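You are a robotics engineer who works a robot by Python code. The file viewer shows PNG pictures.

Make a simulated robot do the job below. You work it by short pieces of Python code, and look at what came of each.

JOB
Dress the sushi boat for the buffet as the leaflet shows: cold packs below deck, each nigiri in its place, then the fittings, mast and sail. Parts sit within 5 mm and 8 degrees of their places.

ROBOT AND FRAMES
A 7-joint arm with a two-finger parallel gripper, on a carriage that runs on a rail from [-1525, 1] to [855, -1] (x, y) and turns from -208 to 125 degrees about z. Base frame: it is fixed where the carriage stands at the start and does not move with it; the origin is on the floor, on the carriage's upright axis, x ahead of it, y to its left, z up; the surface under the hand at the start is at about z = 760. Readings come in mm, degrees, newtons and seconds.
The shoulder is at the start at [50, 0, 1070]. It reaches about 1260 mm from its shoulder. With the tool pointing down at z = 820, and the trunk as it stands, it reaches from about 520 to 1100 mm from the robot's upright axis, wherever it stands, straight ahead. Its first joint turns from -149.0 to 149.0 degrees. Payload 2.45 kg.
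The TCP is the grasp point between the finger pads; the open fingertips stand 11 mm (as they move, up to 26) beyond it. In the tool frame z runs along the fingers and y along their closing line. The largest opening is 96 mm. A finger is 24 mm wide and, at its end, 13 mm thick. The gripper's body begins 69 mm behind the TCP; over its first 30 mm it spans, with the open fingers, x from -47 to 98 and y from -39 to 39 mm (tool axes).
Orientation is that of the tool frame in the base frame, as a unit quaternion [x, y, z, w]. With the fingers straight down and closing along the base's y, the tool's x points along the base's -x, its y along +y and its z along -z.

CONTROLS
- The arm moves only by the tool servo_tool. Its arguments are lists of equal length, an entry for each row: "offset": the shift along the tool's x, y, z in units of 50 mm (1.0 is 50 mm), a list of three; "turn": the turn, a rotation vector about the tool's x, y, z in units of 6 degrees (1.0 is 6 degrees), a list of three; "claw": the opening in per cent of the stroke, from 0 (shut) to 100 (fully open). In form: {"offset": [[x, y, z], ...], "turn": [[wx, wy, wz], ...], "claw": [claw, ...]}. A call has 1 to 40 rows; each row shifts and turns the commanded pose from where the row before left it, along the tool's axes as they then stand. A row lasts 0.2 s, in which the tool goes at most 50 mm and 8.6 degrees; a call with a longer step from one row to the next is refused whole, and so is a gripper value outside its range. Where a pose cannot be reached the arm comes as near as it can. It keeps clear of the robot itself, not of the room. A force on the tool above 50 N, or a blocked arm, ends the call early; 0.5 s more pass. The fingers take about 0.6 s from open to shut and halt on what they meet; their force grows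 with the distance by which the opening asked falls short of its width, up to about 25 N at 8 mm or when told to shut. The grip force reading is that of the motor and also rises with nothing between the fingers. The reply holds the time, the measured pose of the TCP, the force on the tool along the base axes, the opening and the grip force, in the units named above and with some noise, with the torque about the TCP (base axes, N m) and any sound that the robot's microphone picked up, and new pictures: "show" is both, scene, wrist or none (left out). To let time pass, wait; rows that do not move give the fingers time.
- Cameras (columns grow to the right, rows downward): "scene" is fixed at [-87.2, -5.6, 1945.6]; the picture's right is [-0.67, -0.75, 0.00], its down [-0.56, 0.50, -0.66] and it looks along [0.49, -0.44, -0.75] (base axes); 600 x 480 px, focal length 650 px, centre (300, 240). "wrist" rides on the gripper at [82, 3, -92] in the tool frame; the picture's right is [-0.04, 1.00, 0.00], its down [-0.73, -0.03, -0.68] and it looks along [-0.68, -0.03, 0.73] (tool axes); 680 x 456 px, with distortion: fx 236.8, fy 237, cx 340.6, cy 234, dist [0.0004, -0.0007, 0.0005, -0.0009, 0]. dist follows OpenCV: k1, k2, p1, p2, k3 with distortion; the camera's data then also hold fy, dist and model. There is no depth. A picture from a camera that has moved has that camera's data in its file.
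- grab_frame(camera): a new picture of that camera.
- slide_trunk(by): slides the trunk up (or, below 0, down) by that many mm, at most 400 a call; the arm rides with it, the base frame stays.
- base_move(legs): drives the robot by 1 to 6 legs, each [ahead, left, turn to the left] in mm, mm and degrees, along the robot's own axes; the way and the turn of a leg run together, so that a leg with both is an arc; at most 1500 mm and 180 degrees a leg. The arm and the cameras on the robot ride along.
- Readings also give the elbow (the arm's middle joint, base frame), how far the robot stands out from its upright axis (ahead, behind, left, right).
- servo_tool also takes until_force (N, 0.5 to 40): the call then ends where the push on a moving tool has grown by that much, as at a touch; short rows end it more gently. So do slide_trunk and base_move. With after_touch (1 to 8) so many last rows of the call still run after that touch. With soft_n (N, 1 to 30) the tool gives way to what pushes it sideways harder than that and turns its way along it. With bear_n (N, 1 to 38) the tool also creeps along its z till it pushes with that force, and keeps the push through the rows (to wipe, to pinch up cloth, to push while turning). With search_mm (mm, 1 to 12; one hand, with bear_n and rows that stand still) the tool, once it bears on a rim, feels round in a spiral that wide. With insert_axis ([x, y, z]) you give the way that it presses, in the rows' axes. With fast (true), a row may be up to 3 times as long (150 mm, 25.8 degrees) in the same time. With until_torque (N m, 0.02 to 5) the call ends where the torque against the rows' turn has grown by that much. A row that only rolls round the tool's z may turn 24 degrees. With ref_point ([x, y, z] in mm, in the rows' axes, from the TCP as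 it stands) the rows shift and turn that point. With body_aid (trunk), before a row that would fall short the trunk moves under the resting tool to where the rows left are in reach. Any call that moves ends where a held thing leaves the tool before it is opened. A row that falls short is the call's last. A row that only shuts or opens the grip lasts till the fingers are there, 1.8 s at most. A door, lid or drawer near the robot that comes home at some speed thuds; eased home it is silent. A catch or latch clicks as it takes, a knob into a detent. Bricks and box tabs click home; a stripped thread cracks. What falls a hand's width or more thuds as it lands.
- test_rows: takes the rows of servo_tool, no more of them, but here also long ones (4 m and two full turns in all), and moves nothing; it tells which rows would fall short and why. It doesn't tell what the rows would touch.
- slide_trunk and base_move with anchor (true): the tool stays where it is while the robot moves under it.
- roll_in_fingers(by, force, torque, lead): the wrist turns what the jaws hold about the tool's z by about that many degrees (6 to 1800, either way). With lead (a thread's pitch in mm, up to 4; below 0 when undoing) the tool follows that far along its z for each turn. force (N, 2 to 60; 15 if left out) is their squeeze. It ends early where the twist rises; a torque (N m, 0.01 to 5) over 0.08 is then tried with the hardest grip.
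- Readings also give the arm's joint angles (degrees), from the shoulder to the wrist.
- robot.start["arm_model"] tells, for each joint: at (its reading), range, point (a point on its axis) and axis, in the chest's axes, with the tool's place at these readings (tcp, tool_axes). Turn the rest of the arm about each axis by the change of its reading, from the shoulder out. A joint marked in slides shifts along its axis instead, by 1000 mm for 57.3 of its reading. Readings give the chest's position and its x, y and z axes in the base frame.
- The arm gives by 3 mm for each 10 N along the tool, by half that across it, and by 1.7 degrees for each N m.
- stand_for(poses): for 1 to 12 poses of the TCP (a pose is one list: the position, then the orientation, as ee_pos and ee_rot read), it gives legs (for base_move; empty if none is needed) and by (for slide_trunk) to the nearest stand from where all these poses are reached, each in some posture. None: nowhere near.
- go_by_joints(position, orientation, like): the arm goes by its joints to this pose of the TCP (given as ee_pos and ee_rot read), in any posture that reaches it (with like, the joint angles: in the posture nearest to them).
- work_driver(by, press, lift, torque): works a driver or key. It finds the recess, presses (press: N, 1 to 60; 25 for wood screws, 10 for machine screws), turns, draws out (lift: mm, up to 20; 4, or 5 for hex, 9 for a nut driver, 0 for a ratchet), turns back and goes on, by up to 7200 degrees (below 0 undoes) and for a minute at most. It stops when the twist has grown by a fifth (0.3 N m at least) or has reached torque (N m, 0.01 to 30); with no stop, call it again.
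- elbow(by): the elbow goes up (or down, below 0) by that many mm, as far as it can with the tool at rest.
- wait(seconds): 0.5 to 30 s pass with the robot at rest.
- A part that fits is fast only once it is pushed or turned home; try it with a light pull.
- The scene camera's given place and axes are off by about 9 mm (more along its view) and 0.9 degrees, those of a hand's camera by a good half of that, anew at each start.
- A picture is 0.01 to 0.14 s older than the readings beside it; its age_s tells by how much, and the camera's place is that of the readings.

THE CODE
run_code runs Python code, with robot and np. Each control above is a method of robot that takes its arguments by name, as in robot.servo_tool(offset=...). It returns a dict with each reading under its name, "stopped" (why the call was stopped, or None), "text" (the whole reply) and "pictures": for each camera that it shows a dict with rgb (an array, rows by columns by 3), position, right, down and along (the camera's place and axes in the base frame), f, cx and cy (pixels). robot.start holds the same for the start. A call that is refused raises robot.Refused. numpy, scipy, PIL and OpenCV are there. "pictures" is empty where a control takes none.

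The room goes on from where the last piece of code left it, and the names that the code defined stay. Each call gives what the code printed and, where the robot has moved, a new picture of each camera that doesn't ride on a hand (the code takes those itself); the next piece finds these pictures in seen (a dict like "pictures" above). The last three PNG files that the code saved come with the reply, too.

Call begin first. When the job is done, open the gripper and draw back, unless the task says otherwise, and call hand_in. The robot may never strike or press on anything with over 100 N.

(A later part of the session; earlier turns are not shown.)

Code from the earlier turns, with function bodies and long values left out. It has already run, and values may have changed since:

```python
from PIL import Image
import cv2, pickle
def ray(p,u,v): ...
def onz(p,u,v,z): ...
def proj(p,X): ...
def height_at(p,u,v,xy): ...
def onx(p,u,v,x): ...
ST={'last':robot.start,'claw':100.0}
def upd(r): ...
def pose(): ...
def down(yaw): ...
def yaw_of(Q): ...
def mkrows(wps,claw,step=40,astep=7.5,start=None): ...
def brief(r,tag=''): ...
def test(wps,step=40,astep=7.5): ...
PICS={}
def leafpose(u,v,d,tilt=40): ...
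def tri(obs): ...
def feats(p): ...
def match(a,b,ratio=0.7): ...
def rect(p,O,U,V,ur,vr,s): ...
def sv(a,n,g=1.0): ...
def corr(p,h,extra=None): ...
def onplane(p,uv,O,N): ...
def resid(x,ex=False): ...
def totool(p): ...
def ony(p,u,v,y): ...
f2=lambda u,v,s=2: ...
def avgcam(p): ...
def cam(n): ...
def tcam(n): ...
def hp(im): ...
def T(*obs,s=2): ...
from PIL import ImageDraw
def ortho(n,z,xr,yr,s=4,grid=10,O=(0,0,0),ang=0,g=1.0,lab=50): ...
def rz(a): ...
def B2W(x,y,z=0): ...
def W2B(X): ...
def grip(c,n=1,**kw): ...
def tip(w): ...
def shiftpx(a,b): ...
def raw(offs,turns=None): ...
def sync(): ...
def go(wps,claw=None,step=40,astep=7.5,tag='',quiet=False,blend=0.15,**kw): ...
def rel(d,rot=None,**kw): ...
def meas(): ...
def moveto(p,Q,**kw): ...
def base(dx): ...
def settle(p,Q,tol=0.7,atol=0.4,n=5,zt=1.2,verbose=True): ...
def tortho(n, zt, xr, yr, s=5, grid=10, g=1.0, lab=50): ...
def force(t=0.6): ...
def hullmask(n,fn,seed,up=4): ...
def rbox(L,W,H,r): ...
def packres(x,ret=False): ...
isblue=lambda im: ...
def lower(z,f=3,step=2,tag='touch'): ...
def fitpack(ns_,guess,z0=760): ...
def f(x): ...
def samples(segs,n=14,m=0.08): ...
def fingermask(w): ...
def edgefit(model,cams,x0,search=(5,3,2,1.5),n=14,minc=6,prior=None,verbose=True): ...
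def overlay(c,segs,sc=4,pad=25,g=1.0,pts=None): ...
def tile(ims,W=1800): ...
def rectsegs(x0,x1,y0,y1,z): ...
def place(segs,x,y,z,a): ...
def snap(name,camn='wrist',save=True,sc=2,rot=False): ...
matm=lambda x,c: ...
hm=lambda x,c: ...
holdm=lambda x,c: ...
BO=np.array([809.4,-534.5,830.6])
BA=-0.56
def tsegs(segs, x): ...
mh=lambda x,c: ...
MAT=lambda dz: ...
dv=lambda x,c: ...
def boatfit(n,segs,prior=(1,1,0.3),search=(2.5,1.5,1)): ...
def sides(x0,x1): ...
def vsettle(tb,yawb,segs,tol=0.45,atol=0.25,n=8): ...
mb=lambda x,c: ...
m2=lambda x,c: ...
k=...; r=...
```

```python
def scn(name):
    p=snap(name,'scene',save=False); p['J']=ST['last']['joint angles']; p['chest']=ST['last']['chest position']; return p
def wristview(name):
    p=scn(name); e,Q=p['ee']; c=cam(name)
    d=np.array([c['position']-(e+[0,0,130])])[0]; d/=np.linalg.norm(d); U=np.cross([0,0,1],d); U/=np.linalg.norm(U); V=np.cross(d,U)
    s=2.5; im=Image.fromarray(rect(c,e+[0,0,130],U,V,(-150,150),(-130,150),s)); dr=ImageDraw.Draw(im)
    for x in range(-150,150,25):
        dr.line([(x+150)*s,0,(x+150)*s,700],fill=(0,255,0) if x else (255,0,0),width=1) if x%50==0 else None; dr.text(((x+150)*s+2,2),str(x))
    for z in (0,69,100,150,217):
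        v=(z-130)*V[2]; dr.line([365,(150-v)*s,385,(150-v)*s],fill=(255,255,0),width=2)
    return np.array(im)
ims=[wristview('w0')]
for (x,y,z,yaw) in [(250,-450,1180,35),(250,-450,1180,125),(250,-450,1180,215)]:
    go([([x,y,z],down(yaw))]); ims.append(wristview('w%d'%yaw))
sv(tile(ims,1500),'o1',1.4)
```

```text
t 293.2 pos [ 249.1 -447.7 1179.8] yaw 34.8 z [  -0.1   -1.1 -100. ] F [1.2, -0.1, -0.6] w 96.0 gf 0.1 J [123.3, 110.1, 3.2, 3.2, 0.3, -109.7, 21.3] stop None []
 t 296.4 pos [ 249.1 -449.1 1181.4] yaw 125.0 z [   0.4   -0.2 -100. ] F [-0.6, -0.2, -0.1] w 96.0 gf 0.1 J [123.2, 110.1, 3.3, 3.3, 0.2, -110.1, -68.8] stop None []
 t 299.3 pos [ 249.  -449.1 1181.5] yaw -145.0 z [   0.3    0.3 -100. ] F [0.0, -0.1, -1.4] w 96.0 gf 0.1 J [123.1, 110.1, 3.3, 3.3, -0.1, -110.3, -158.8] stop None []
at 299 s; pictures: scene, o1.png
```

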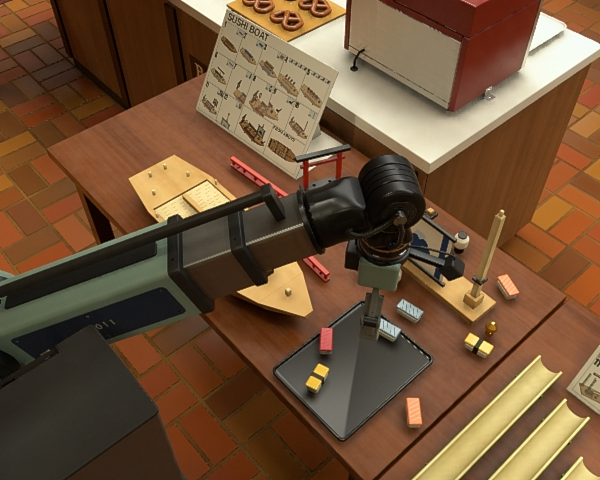

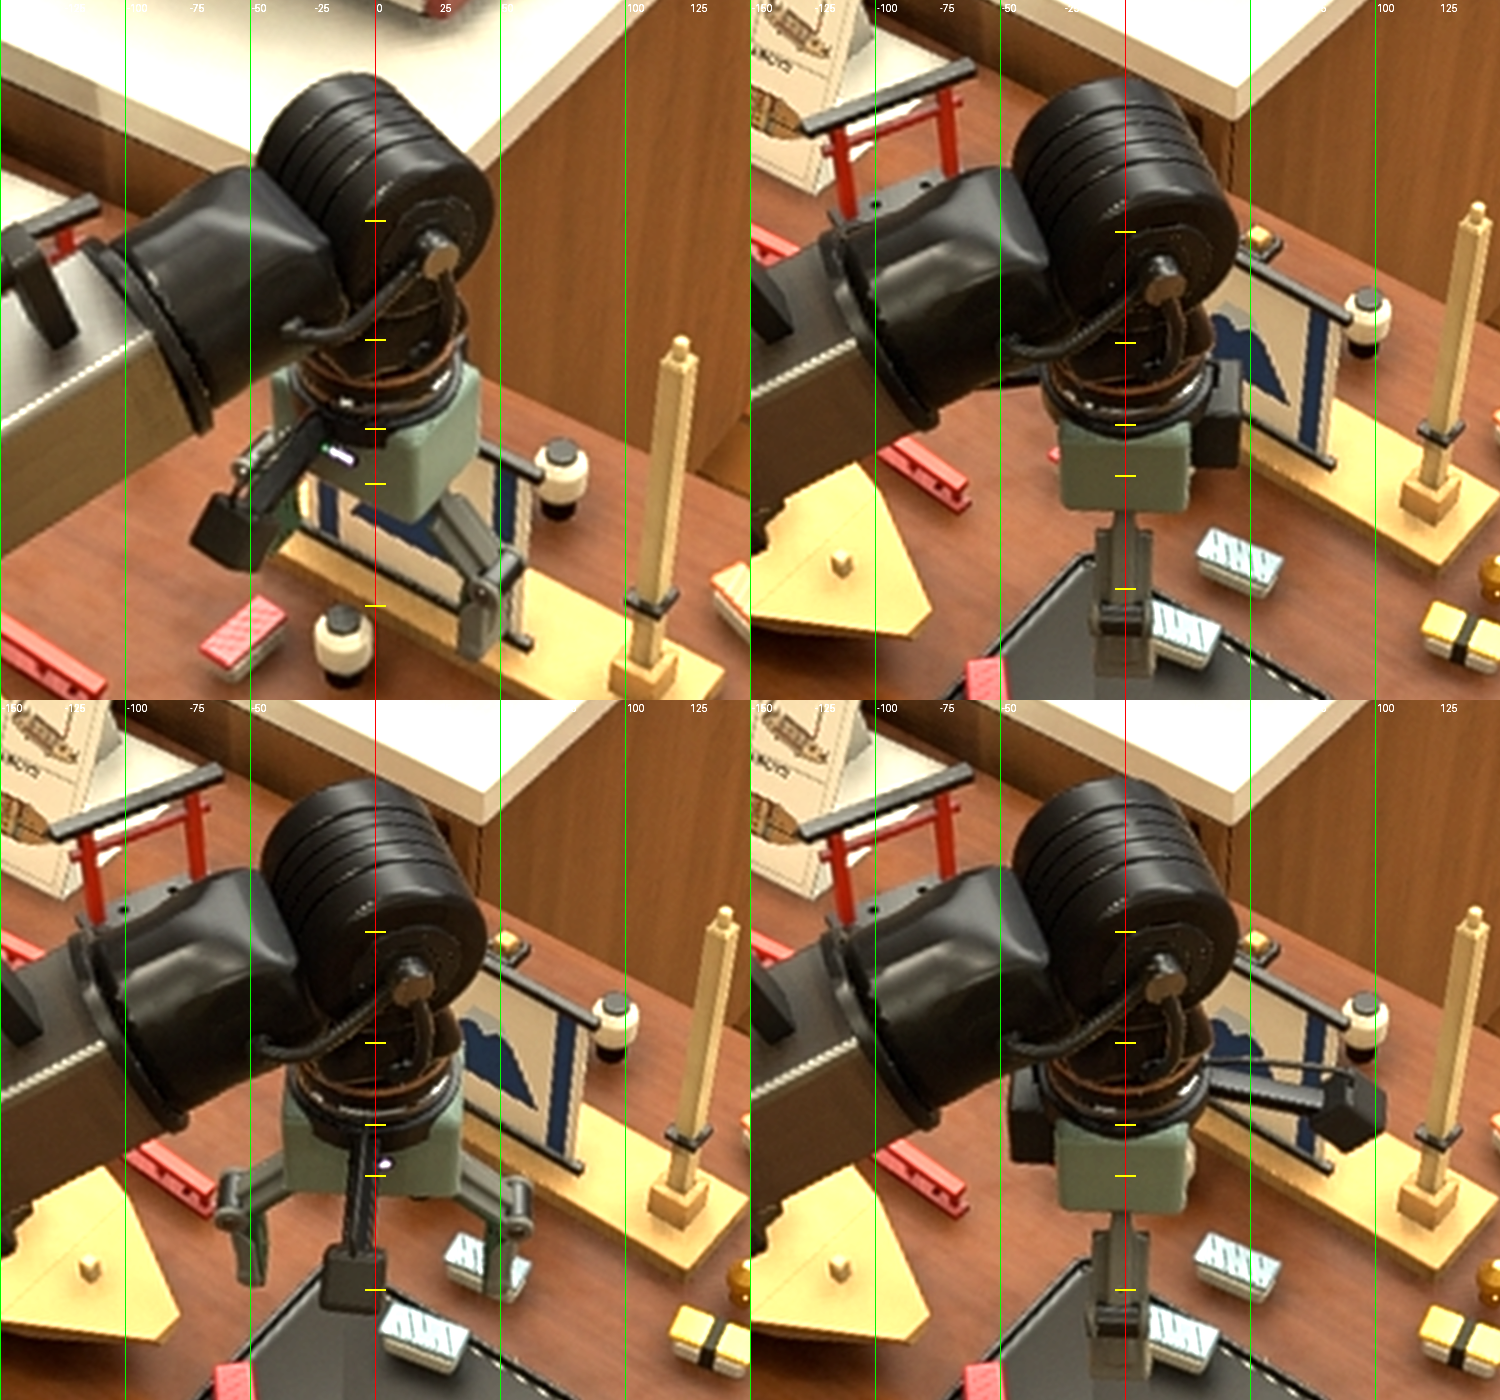

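```python
go([([400,-520,1100],down(150)),([600,-560,1000],down(90))],quiet=True)
def reboat(views):
    global BO,BA
    ns_=[]
    for i,(bx,by,bz,yaw) in enumerate(views):
        go([(B2W(bx,by,bz),down(BA+yaw))],quiet=True); snap('rb%d'%i,save=False); ns_.append('rb%d'%i)
    return ns_
HOLD=np.array(rectsegs(-139.88,139.88,-78.04,78.04,0)+[[[-135,s*91.56,0],[135,s*91.56,0]] for s in(-1,1)]*2)
nsb=reboat([(-100,0,130,90),(0,10,130,90),(65,0,130,0)])
hm_=lambda x,c:place(HOLD,x[0],x[1],x[3],x[2])
for n in nsb: edgefit(hm_,[cam(n)],[*BO[:2],BA,BO[2]],search=(2.5,1.5,1),n=24,minc=4,prior=[9,9,9,0.3])
X=edgefit(hm_,[cam(n) for n in nsb],[*BO[:2],BA,BO[2]],search=(2.5,1.5,1),n=24,minc=4)
sv(tile([overlay(cam(n),hm_(X,0),2) for n in nsb]),'o1')
go([([600,-620,950],down(9)),([363,-724,900],down(9))],quiet=True,claw=60); snap('na0',save=False)
go([([363,-724,835],down(9))],quiet=True,step=20); snap('na1')
```

```text
fit [809.49, -534.24, -0.68, 830.04] n 139 med 0.14
fit [808.71, -533.96, -0.59, 830.3] n 177 med 0.15
fit [809.11, -533.83, -0.68, 830.94] n 172 med 0.15
fit [809.06, -534.0, -0.61, 830.43] n 488 med 0.22
at 314 s; pictures: scene, o1.png, na1.png
```

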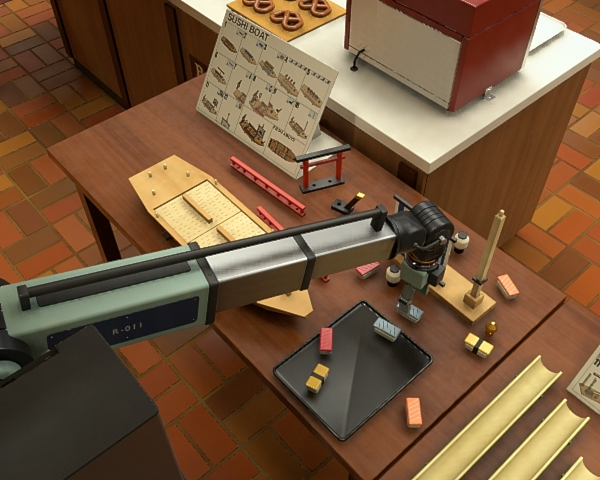

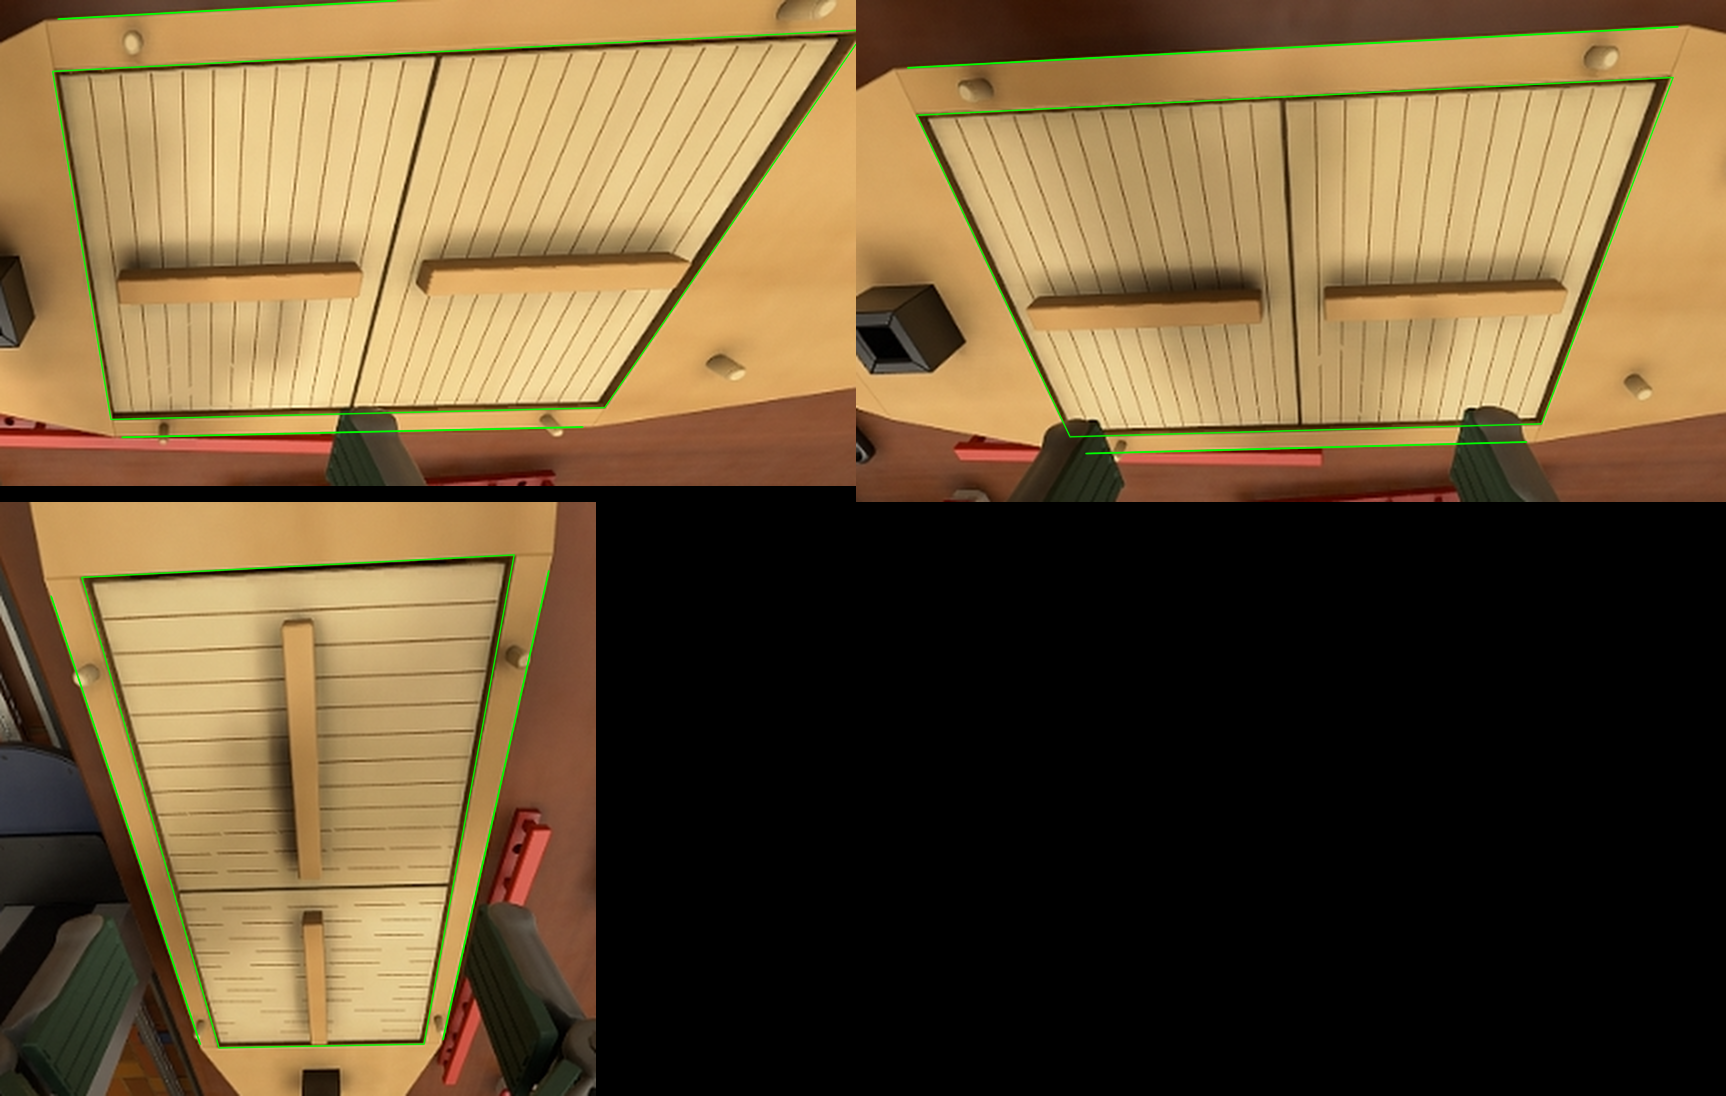

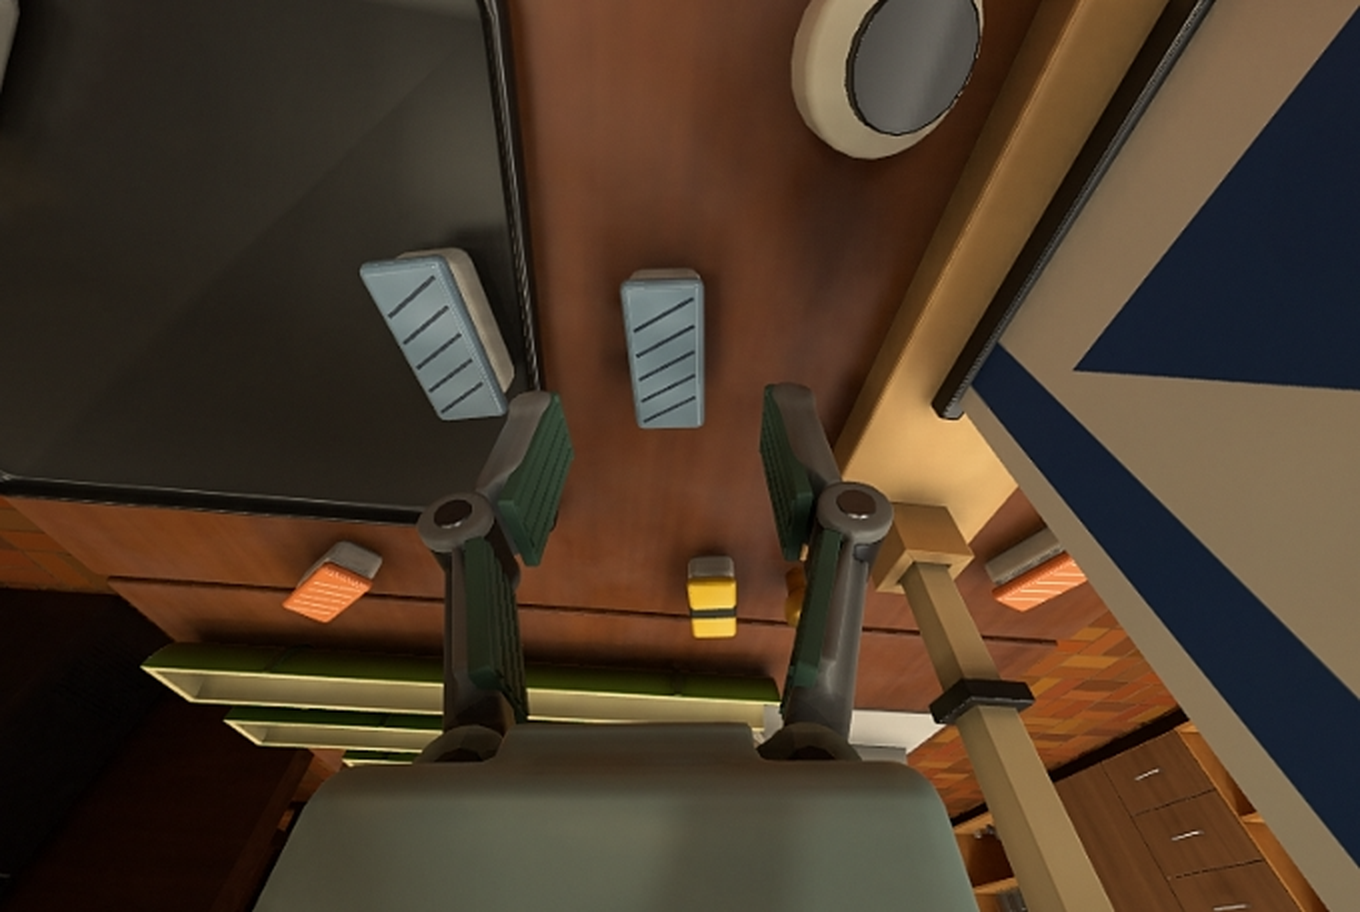

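```python
BO=np.array([809.2,-534.2,830.5]); BA=-0.6
def topsil(L,W,zt,th,x,y,a,c):
    # outline of a slab: the top edge on sides facing away from the camera, the bottom edge on sides facing it
    cl=rz(-a).apply(c['position']-[x,y,0]); segs=[]
    for ax,s in((0,-1),(0,1),(1,-1),(1,1)):
        h=(L,W)[ax]; o=(W,L)[ax]-2; z=zt-th if cl[ax]*s>h else zt
        segs.append([[s*h,-o,z],[s*h,o,z]] if ax==0 else [[-o,s*h,z],[o,s*h,z]])
    return place(segs,x,y,0,a)
nm=lambda x,c:topsil(x[3],x[4],x[5],x[6],x[0],x[1],x[2],c)
cs=[cam(n) for n in ['na0','na1','s1','s2','s5','s6']]
X=edgefit(nm,cs,[363.5,-724,9,27.5,12,785,5],search=(3,2,1.5),n=8)
sv(tile([overlay(c,nm(X,c),6,pad=12) for c in cs]),'o1')
```

```text
fit [364.92, -724.48, 8.83, 27.8, 12.61, 782.35, -2.31] n 192 med 0.31
at 314 s; pictures: o1.png
```

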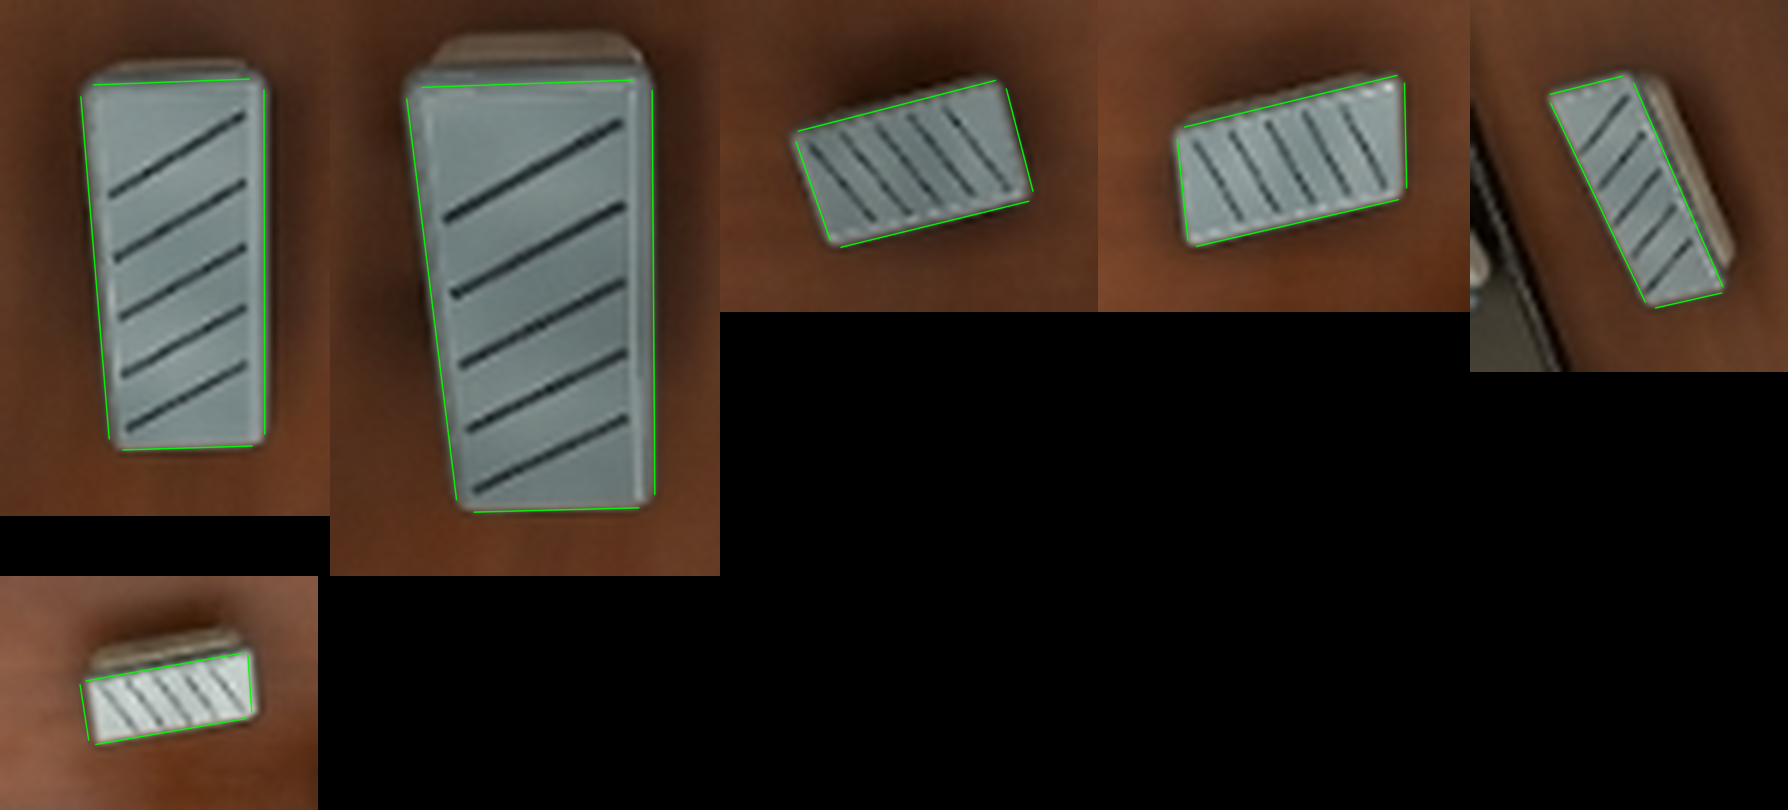

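```python
def fitn(views,g,zt=783,zs=0.5):
    m=lambda x,c:topsil(27.5,12.5,x[3],0,x[0],x[1],x[2],c)
    cs=[cam(n) for n in views]; X=edgefit(m,cs,[*g,zt],search=(6,3,2,1.5),n=8,prior=[20,20,20,zs]); return X,[overlay(c,m(X,c),5,pad=14) for c in cs]
def pickn(X,ztip,op=37,cl=22):
    Q=down(X[2]); z=ztip+26
    go([([X[0],X[1],z+28],Q)],claw=op,step=15,quiet=True); settle([X[0],X[1],z+28],Q,n=3,tol=0.8,zt=2,atol=1)
    r=go([([X[0],X[1],z],Q)],step=4,until_force=2.5,quiet=True)
    if r['stopped']: return None
    settle([X[0],X[1],z],Q,n=2,tol=1.2,zt=1.5,atol=1)
    r=grip(cl,2); brief(r,'grip'); G=meas()
    rel([0,0,25],step=8,quiet=True); return G
NX,ims=fitn(['na0','na1'],[364.5,-724.5,8.8])
G=pickn(NX,768)
go([([*NX[:2],930],None)],step=25,quiet=True)
go([(B2W(105,-42,100),down(BA+90))],step=30,quiet=True)
go([(B2W(105,-42,50),down(BA+90))],step=20); snap('nh')
def inhandn(n,NX,G):
    d0=G[1].inv().apply(np.r_[NX[:2],NX[3]]-G[0])
    m=lambda x,c:tsegs(rectsegs(-27.5,27.5,-12.5,12.5,0),x)
    X=edgefit(m,[tcam(n)],[d0[0],0,0,-d0[2]],search=(4,2,1.5),n=10,prior=[5,2,2,0.3]); print('   expected',d0*[1,-1,-1]); return X,overlay(tcam(n),m(X,0),5,pad=14)
XH,im=inhandn('nh',NX,G); sv(tile(ims+[im]),'o1')
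```

```text
fit [364.95, -724.6, 9.0, 782.99] n 64 med 0.24
settled 0 [ 365.5 -724.9  821.6] err [-0.6  0.3  0.4] [-0.01, 0.22, -0.13]
settled 0 [ 364.2 -724.7  793.4] err [0.7 0.1 0.6] [-0.03, 0.22, -0.11]
grip t 317.8 pos [ 364.6 -725.7  792.1] yaw 9.1 z [   0.4    0.  -100. ] F [-0.8, -0.4, -0.1] w 25.7 gf 10.4 J [103.7, 75.7, 8.9, 8.9, 0.2, -75.8, 66.5] stop None []
 t 326.4 pos [ 912.5 -578.   881.4] yaw 89.4 z [  -0.    -0.3 -100. ] F [1.0, 0.5, 0.0] w 25.7 gf 9.9 J [57.1, 81.4, 6.6, 6.6, 0.0, -81.2, 33.0] stop None []
fit [0.45, -0.16, -0.1, -10.3] n 22 med 0.08
   expected [  0.6  -0.  -10.3]
at 326 s; pictures: scene, nh.png, o1.png
```

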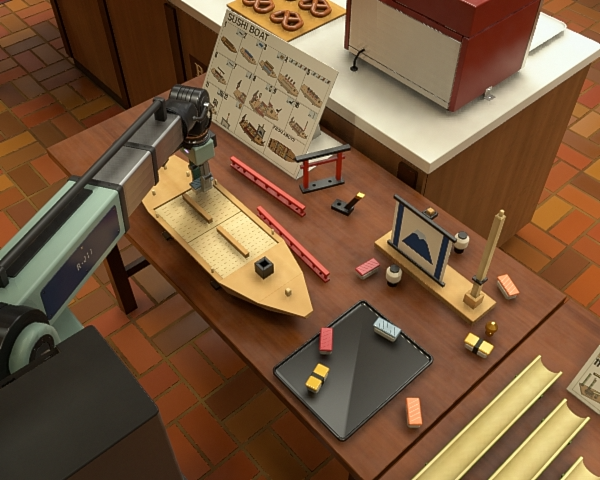

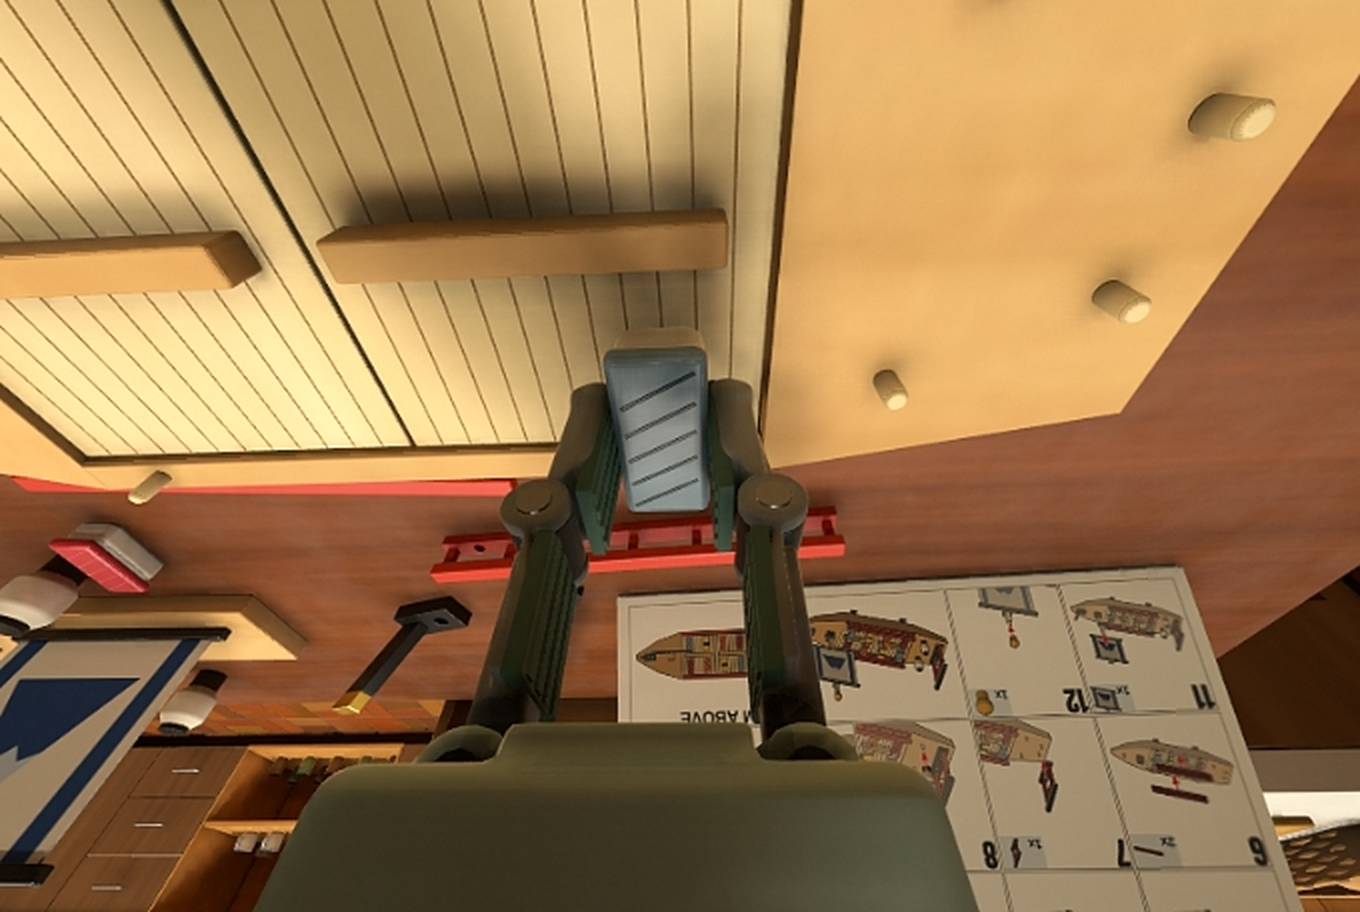

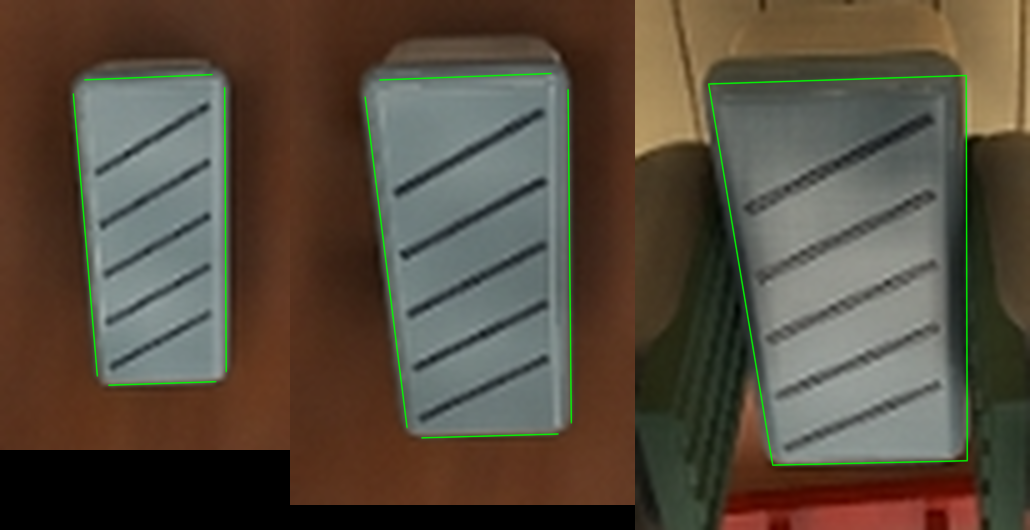

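```python
def placen(bx,by,XH,zb,name):
    Q=down(BA+90-XH[2]); p=B2W(bx,by,0)-rz(BA+90).apply([XH[0],XH[1],0]); z=825.6+zb
    go([([p[0],p[1],z+6],Q)],step=6,quiet=True,until_force=3); settle([p[0],p[1],z+5],Q,n=4,tol=0.7,atol=0.8,zt=1.5)
    r=lower(z-4,f=2,step=1); print('   expected z',round(z,1))
    pm,_=meas()
    if not r['stopped'] or abs(pm[2]-z)>3: print('NOT RELEASED'); return None
    grip(37,2); rel([0,0,55],step=10,until_force=4,quiet=True); grip(60); snap(name,save=False)
    w=B2W(bx,by,0); X,ims=fitn([name],[w[0],w[1],BA+90],zt=848.6,zs=0.1); print('   placed at',W2B([X[0],X[1],0])[:2],round(X[2]-BA-90,1)); return ims[0]
im=placen(105.3,-42,XH,G[0][2]-760,'q1')
def lookn(g,zt,name,zh=835):
    Q=down(g[2]); go([([g[0],g[1],930],Q)],quiet=True,claw=60); go([([g[0],g[1],890],Q)],quiet=True,step=20); snap(name+'0',save=False)
    go([([g[0],g[1],zh],Q)],quiet=True,step=15,until_force=4); snap(name+'1',save=False)
go([([600,-520,940],down(100))],quiet=True)
lookn([376,-462,105],787,'nb')
sv(tile([im]+[ortho(n,787,(330,420),(-510,-420),s=5) for n in ['nb0','nb1']]),'o1')
sv(cv2.resize(PICS['nb1']['rgb'],None,fx=2,fy=2,interpolation=cv2.INTER_LANCZOS4),'o2')
```

```text
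settled 0 [ 914.  -578.4  864.7] err [-0.1  0.6 -0.9] [0.16, 0.02, 0.16]
touch t 329.6 pos [ 915.2 -578.6  860.1] yaw 89.4 z [  -0.    -0.3 -100. ] F [-0.7, -0.5, 0.0] w 25.7 gf 9.7 J [57.0, 79.7, 6.7, 6.7, 0.0, -79.5, 33.1] stop stopped in row 8: the force on the tool changed by as much as was asked; the commanded pose now lies on the row's line, as far along as the tool got []
  lower -> [ 914.8 -578.1  859.7] F [ 0.2 -0.3  0. ] stopped
   expected z 858.8
fit [912.58, -579.34, 89.64, 848.59] n 31 med 0.42
   placed at [103.8 -44.1] 0.2
at 342 s; pictures: scene, o1.png, o2.png
```

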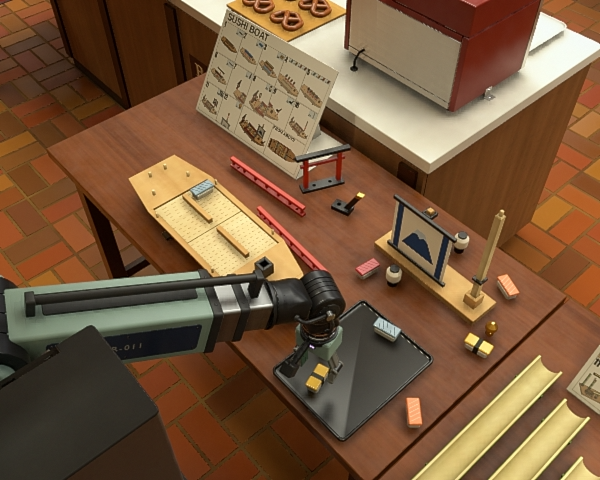

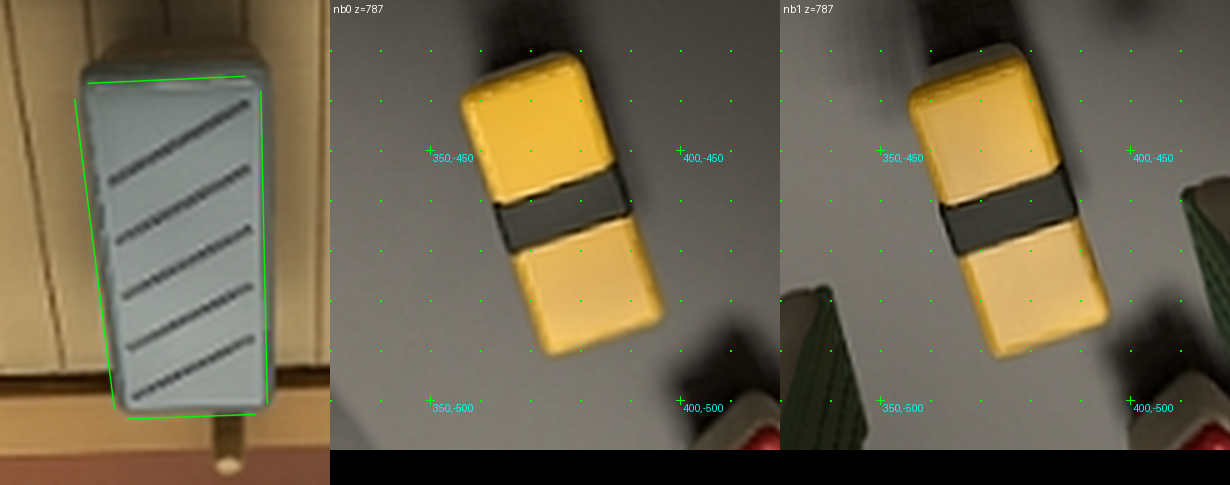

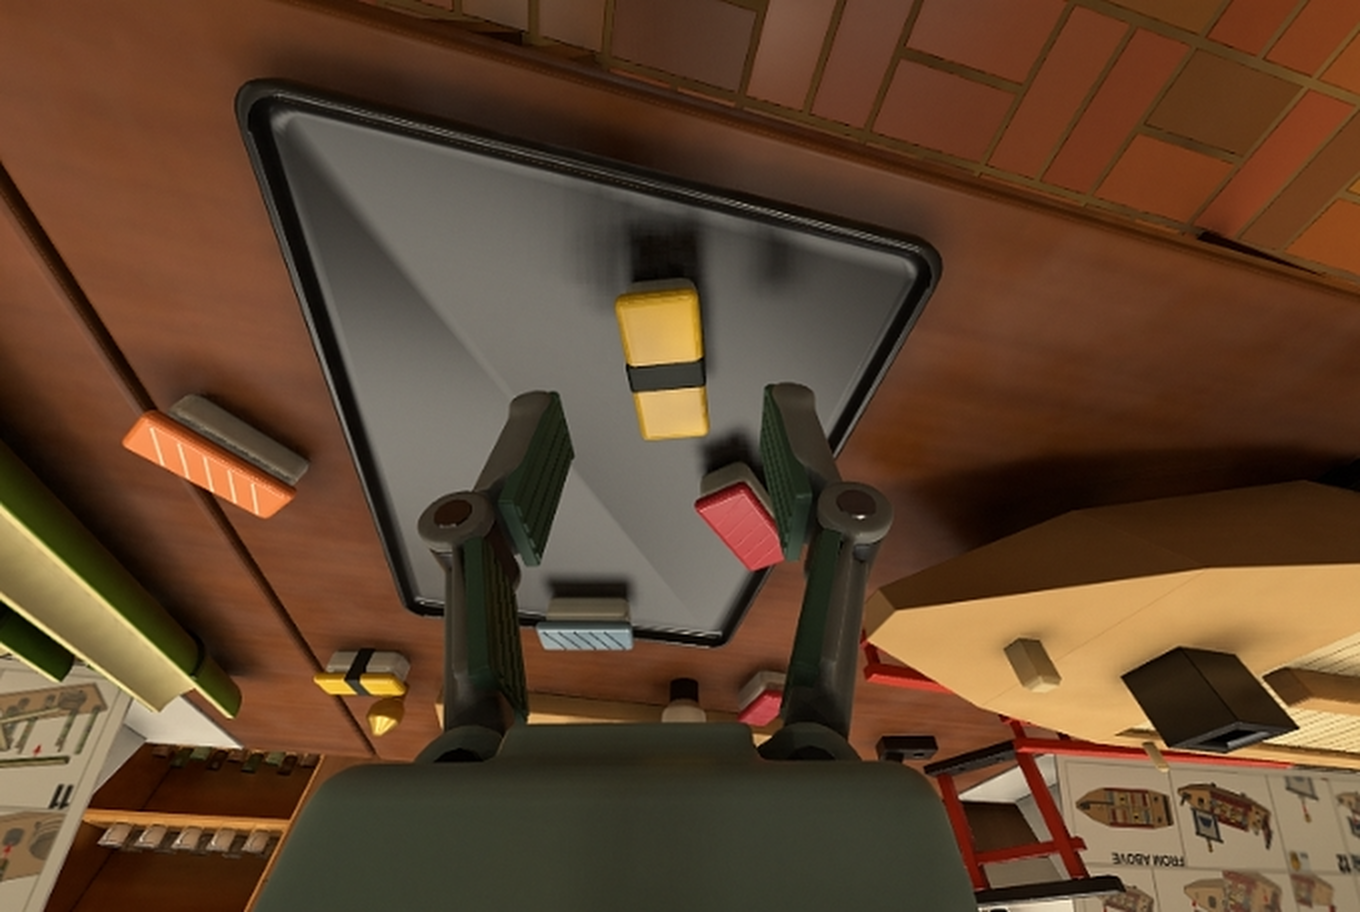

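```python
def nigsegs(x,c):
    cl=rz(-x[2]).apply(c['position']-[x[0],x[1],0]); s=-np.sign(cl[0]); L,W=27.5,12.5
    segs=[[[s*L,-10,0],[s*L,10,0]]]*2+[[[-25,t*W,0],[25,t*W,0]] for t in(-1,1)]
    return place(segs,x[0],x[1],x[3],x[2])
def fitn(views,g,zt=783,zs=0.5):
    cs=[cam(n) for n in views]; X=edgefit(nigsegs,cs,[*g,zt],search=(5,3,2,1.5),n=10,prior=[20,20,20,zs])
    return X,[overlay(c,place(rectsegs(-27.5,27.5,-12.5,12.5,0),X[0],X[1],X[3],X[2]),5,pad=14) for c in cs]
def inhandn(n,NX,G):
    d0=G[1].inv().apply(np.r_[NX[:2],NX[3]]-G[0])
    m=lambda x,c:tsegs([[[-27.5,-10,0],[-27.5,10,0]]]+[[[-25,t*12.5,0],[25,t*12.5,0]] for t in(-1,1)],x)
    c=tcam(n); c['w']=200
    X=edgefit(m,[c],[d0[0],0,0,-d0[2]],search=(3,2,1.5),n=10,prior=[5,2,2,0.1]); print('   expected',d0*[1,-1,-1]); return X,overlay(c,tsegs(rectsegs(-27.5,27.5,-12.5,12.5,0),X),5,pad=14)
def carryn(NX,G,bx,by,via=None):
    go([([*G[0][:2],935],None)],step=25,quiet=True)
    go((via or [])+[(B2W(bx,by,105),down(BA+90))],step=30,quiet=True)
    go([(B2W(bx,by,60),down(BA+90))],step=20,quiet=True); snap('nh',save=False)
    return inhandn('nh',NX,G)
NX,ims=fitn(['nb0','nb1'],[376.3,-461.5,108.5],zt=787,zs=2)
G=pickn(NX,772)
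XH,im=carryn(NX,G,35.1,-42); ims.append(im)
if abs(XH[0])<4 and abs(XH[1])<2 and ST['last']['grip_width']>23:
    im=placen(35.1,-42,XH,G[0][2]-(NX[3]-23),'q2')
    if im is not None: ims.append(im)
sv(tile(ims),'o1')
```

```text
fit [376.34, -461.34, 108.75, 786.98] n 80 med 0.22
settled 0 [ 376.1 -461.4  825.1] err [0.3 0.1 0.9] [-0.08, 0.03, 0.21]
settled 0 [ 376.6 -462.3  798.6] err [-0.3  0.9 -0.6] [-0.08, 0.05, 0.24]
grip t 345.8 pos [ 376.7 -462.1  798.2] yaw 108.6 z [   0.    0. -100.] F [-0.5, 1.4, -0.8] w 25.5 gf 11.9 J [109.8, 69.4, 1.9, 1.9, 0.0, -69.5, -39.0] stop None []
fit [-0.05, 0.24, 0.21, -11.52] n 30 med 0.18
   expected [  1.    0.  -11.5]
settled 3 [ 844.1 -576.8  865.7] err [ 0.   0.3 -0.6] [0.26, -0.08, 0.06]
touch t 359.0 pos [ 843.4 -575.3  861.1] yaw 89.1 z [  -0.1   -0.4 -100. ] F [-0.2, 0.3, 0.0] w 25.5 gf 12.3 J [62.2, 79.2, 5.6, 5.6, -0.1, -78.9, 28.1] stop stopped in row 9: the force on the tool changed by as much as was asked; the commanded pose now lies on the row's line, as far along as the tool got []
  lower -> [ 843.3 -575.8  861. ] F [-0.1 -0.1  0.5] stopped
   expected z 860.1
fit [843.17, -574.95, 88.11, 848.6] n 39 med 0.13
   placed at [ 34.4 -40.4] -1.3
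at 364 s; pictures: scene, o1.png
```

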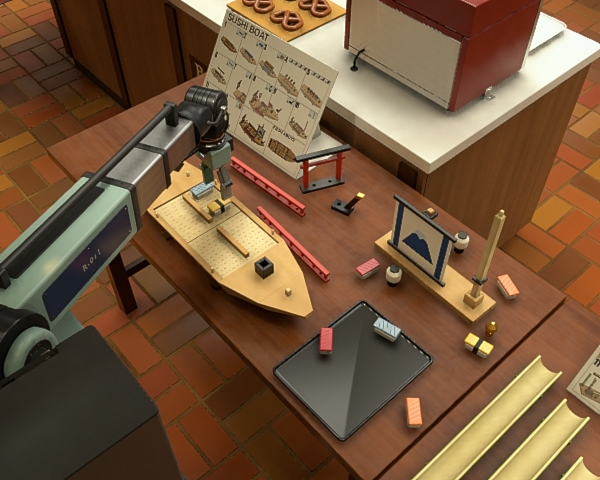

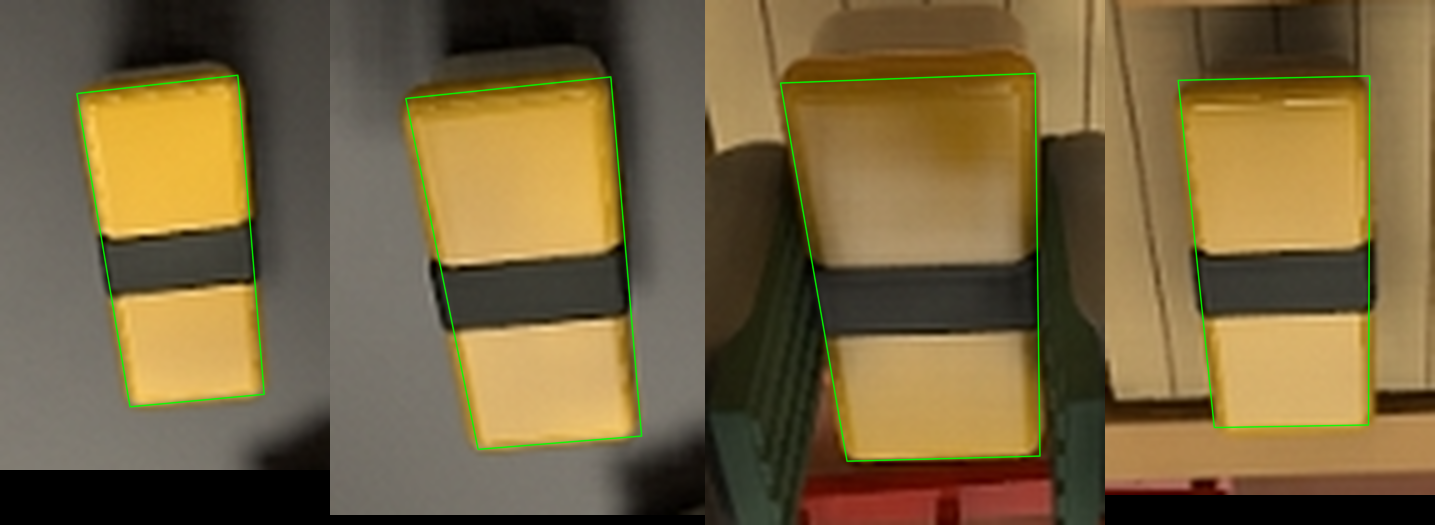

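```python
def lookn(g,name,zh=835,op=55,via=None):
    Q=down(g[2]); go((via or [])+[([g[0],g[1],935],Q)],quiet=True,claw=op); go([([g[0],g[1],895],Q)],quiet=True,step=20); snap(name+'0',save=False)
    go([([g[0],g[1],zh],Q)],quiet=True,step=15,until_force=4); snap(name+'1',save=False)
def up(z=935): 
    p,Q=ST['cmd']; return go([([p[0],p[1],z],Q)],quiet=True,step=25)
def donigiri(g,bx,by,name,zt=783,ztip=768,zh=835,op=55,via=None,opg=37):
    up(); lookn(g,name,zh,op,via)
    NX,ims=fitn([name+'0',name+'1'],g,zt=zt,zs=0.7)
    if np.hypot(*(NX[:2]-g[:2]))>5 or abs(NX[2]-g[2])>6:
        print('fit far from guess'); sv(tile(ims),'o1'); return
    G=pickn(NX,ztip,op=opg)
    if G is None: sv(tile(ims),'o1'); return
    XH,im=carryn(NX,G,bx,by,via); ims.append(im)
    if abs(XH[0])<4 and abs(XH[1])<2 and ST['last']['grip_width']>23:
        im=placen(bx,by,XH,G[0][2]-(NX[3]-23.7),name+'q')
        if im is not None: ims.append(im)
    sv(tile(ims),'o1')
donigiri(np.array([201,-551,137.]),-35.1,-42,'nc')
```

```text
fit [199.94, -551.66, 137.5, 783.09] n 80 med 0.09
settled 0 [ 199.9 -550.9  821.5] err [ 0.  -0.7  0.5] [-0.23, -0.14, -0.14]
settled 2 [ 199.2 -552.2  793.8] err [0.7 0.6 0.2] [0.11, 0.22, -0.01]
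grip t 377.5 pos [ 199.4 -552.2  793.2] yaw 137.4 z [   0.2   -0.1 -100. ] F [-0.2, 0.9, -0.4] w 25.8 gf 10.5 J [121.9, 73.7, 6.3, 6.3, 0.4, -73.7, -80.2] stop None []
fit [-2.03, -0.35, 1.19, -10.71] n 30 med 0.36
   expected [ -0.1  -0.9 -10.7]
settled 1 [ 773.  -573.4  864.8] err [ 0.3 -0.4  0.2] [0.15, 0.15, -0.16]
touch t 390.3 pos [ 773.3 -573.   858.5] yaw 88.4 z [   0.4   -0.4 -100. ] F [-0.1, 0.0, 1.2] w 25.8 gf 9.9 J [68.0, 78.5, 4.8, 4.8, 0.1, -78.2, 22.9] stop stopped in row 8: the force on the tool changed by as much as was asked; the commanded pose now lies on the row's line, as far along as the tool got []
  lower -> [ 773.5 -573.2  859. ] F [ 0.2 -0.3  0.7] stopped
   expected z 860.0
fit [773.32, -573.28, 88.3, 848.6] n 40 med 0.15
   placed at [-35.5 -39.5] -1.1
at 395 s; pictures: scene, o1.png
```

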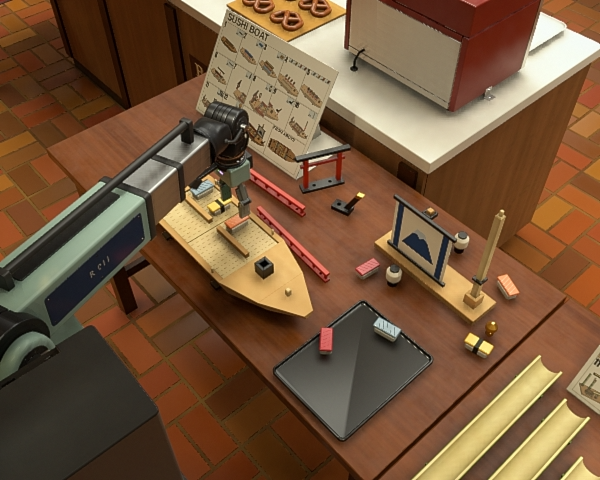

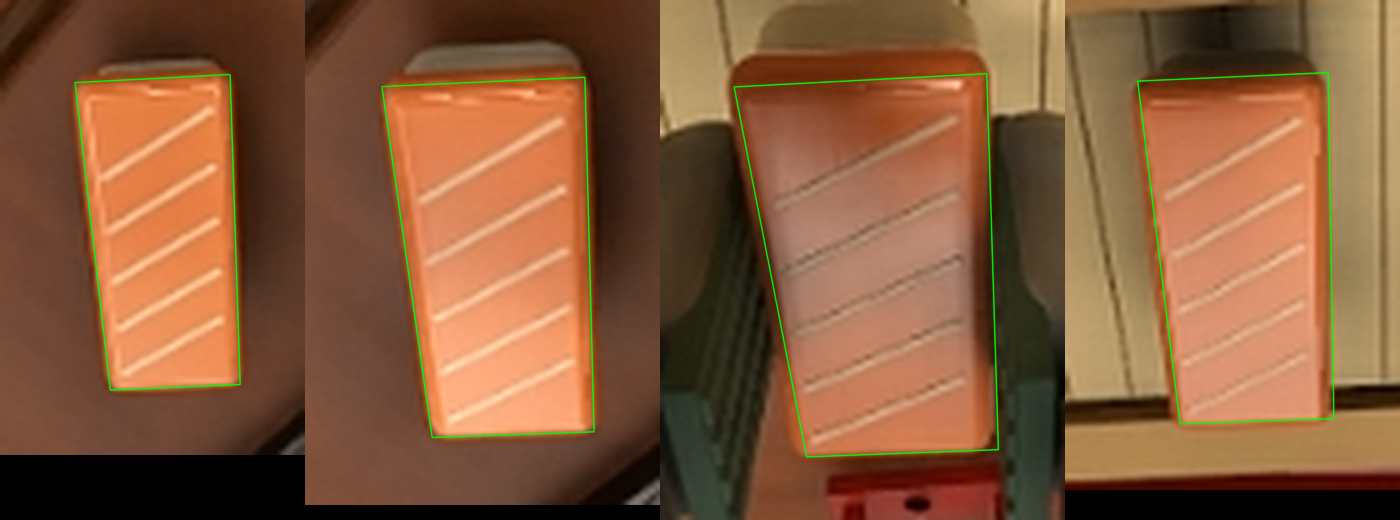

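```python
print(ST['last']['grip_width'])
if ST['last']['grip_width']>50:
    up(); g=np.array([425,-533,136.]); lookn(g,'nd',zh=862,op=45)
    NX,ims=fitn(['nd0','nd1'],g,zt=787,zs=0.7); sv(tile(ims),'o1'); snap('nd2')
```

```text
57.3
fit [429.76, -534.44, 135.95, 787.17] n 79 med 0.32
at 401 s; pictures: scene, o1.png, nd2.png
```

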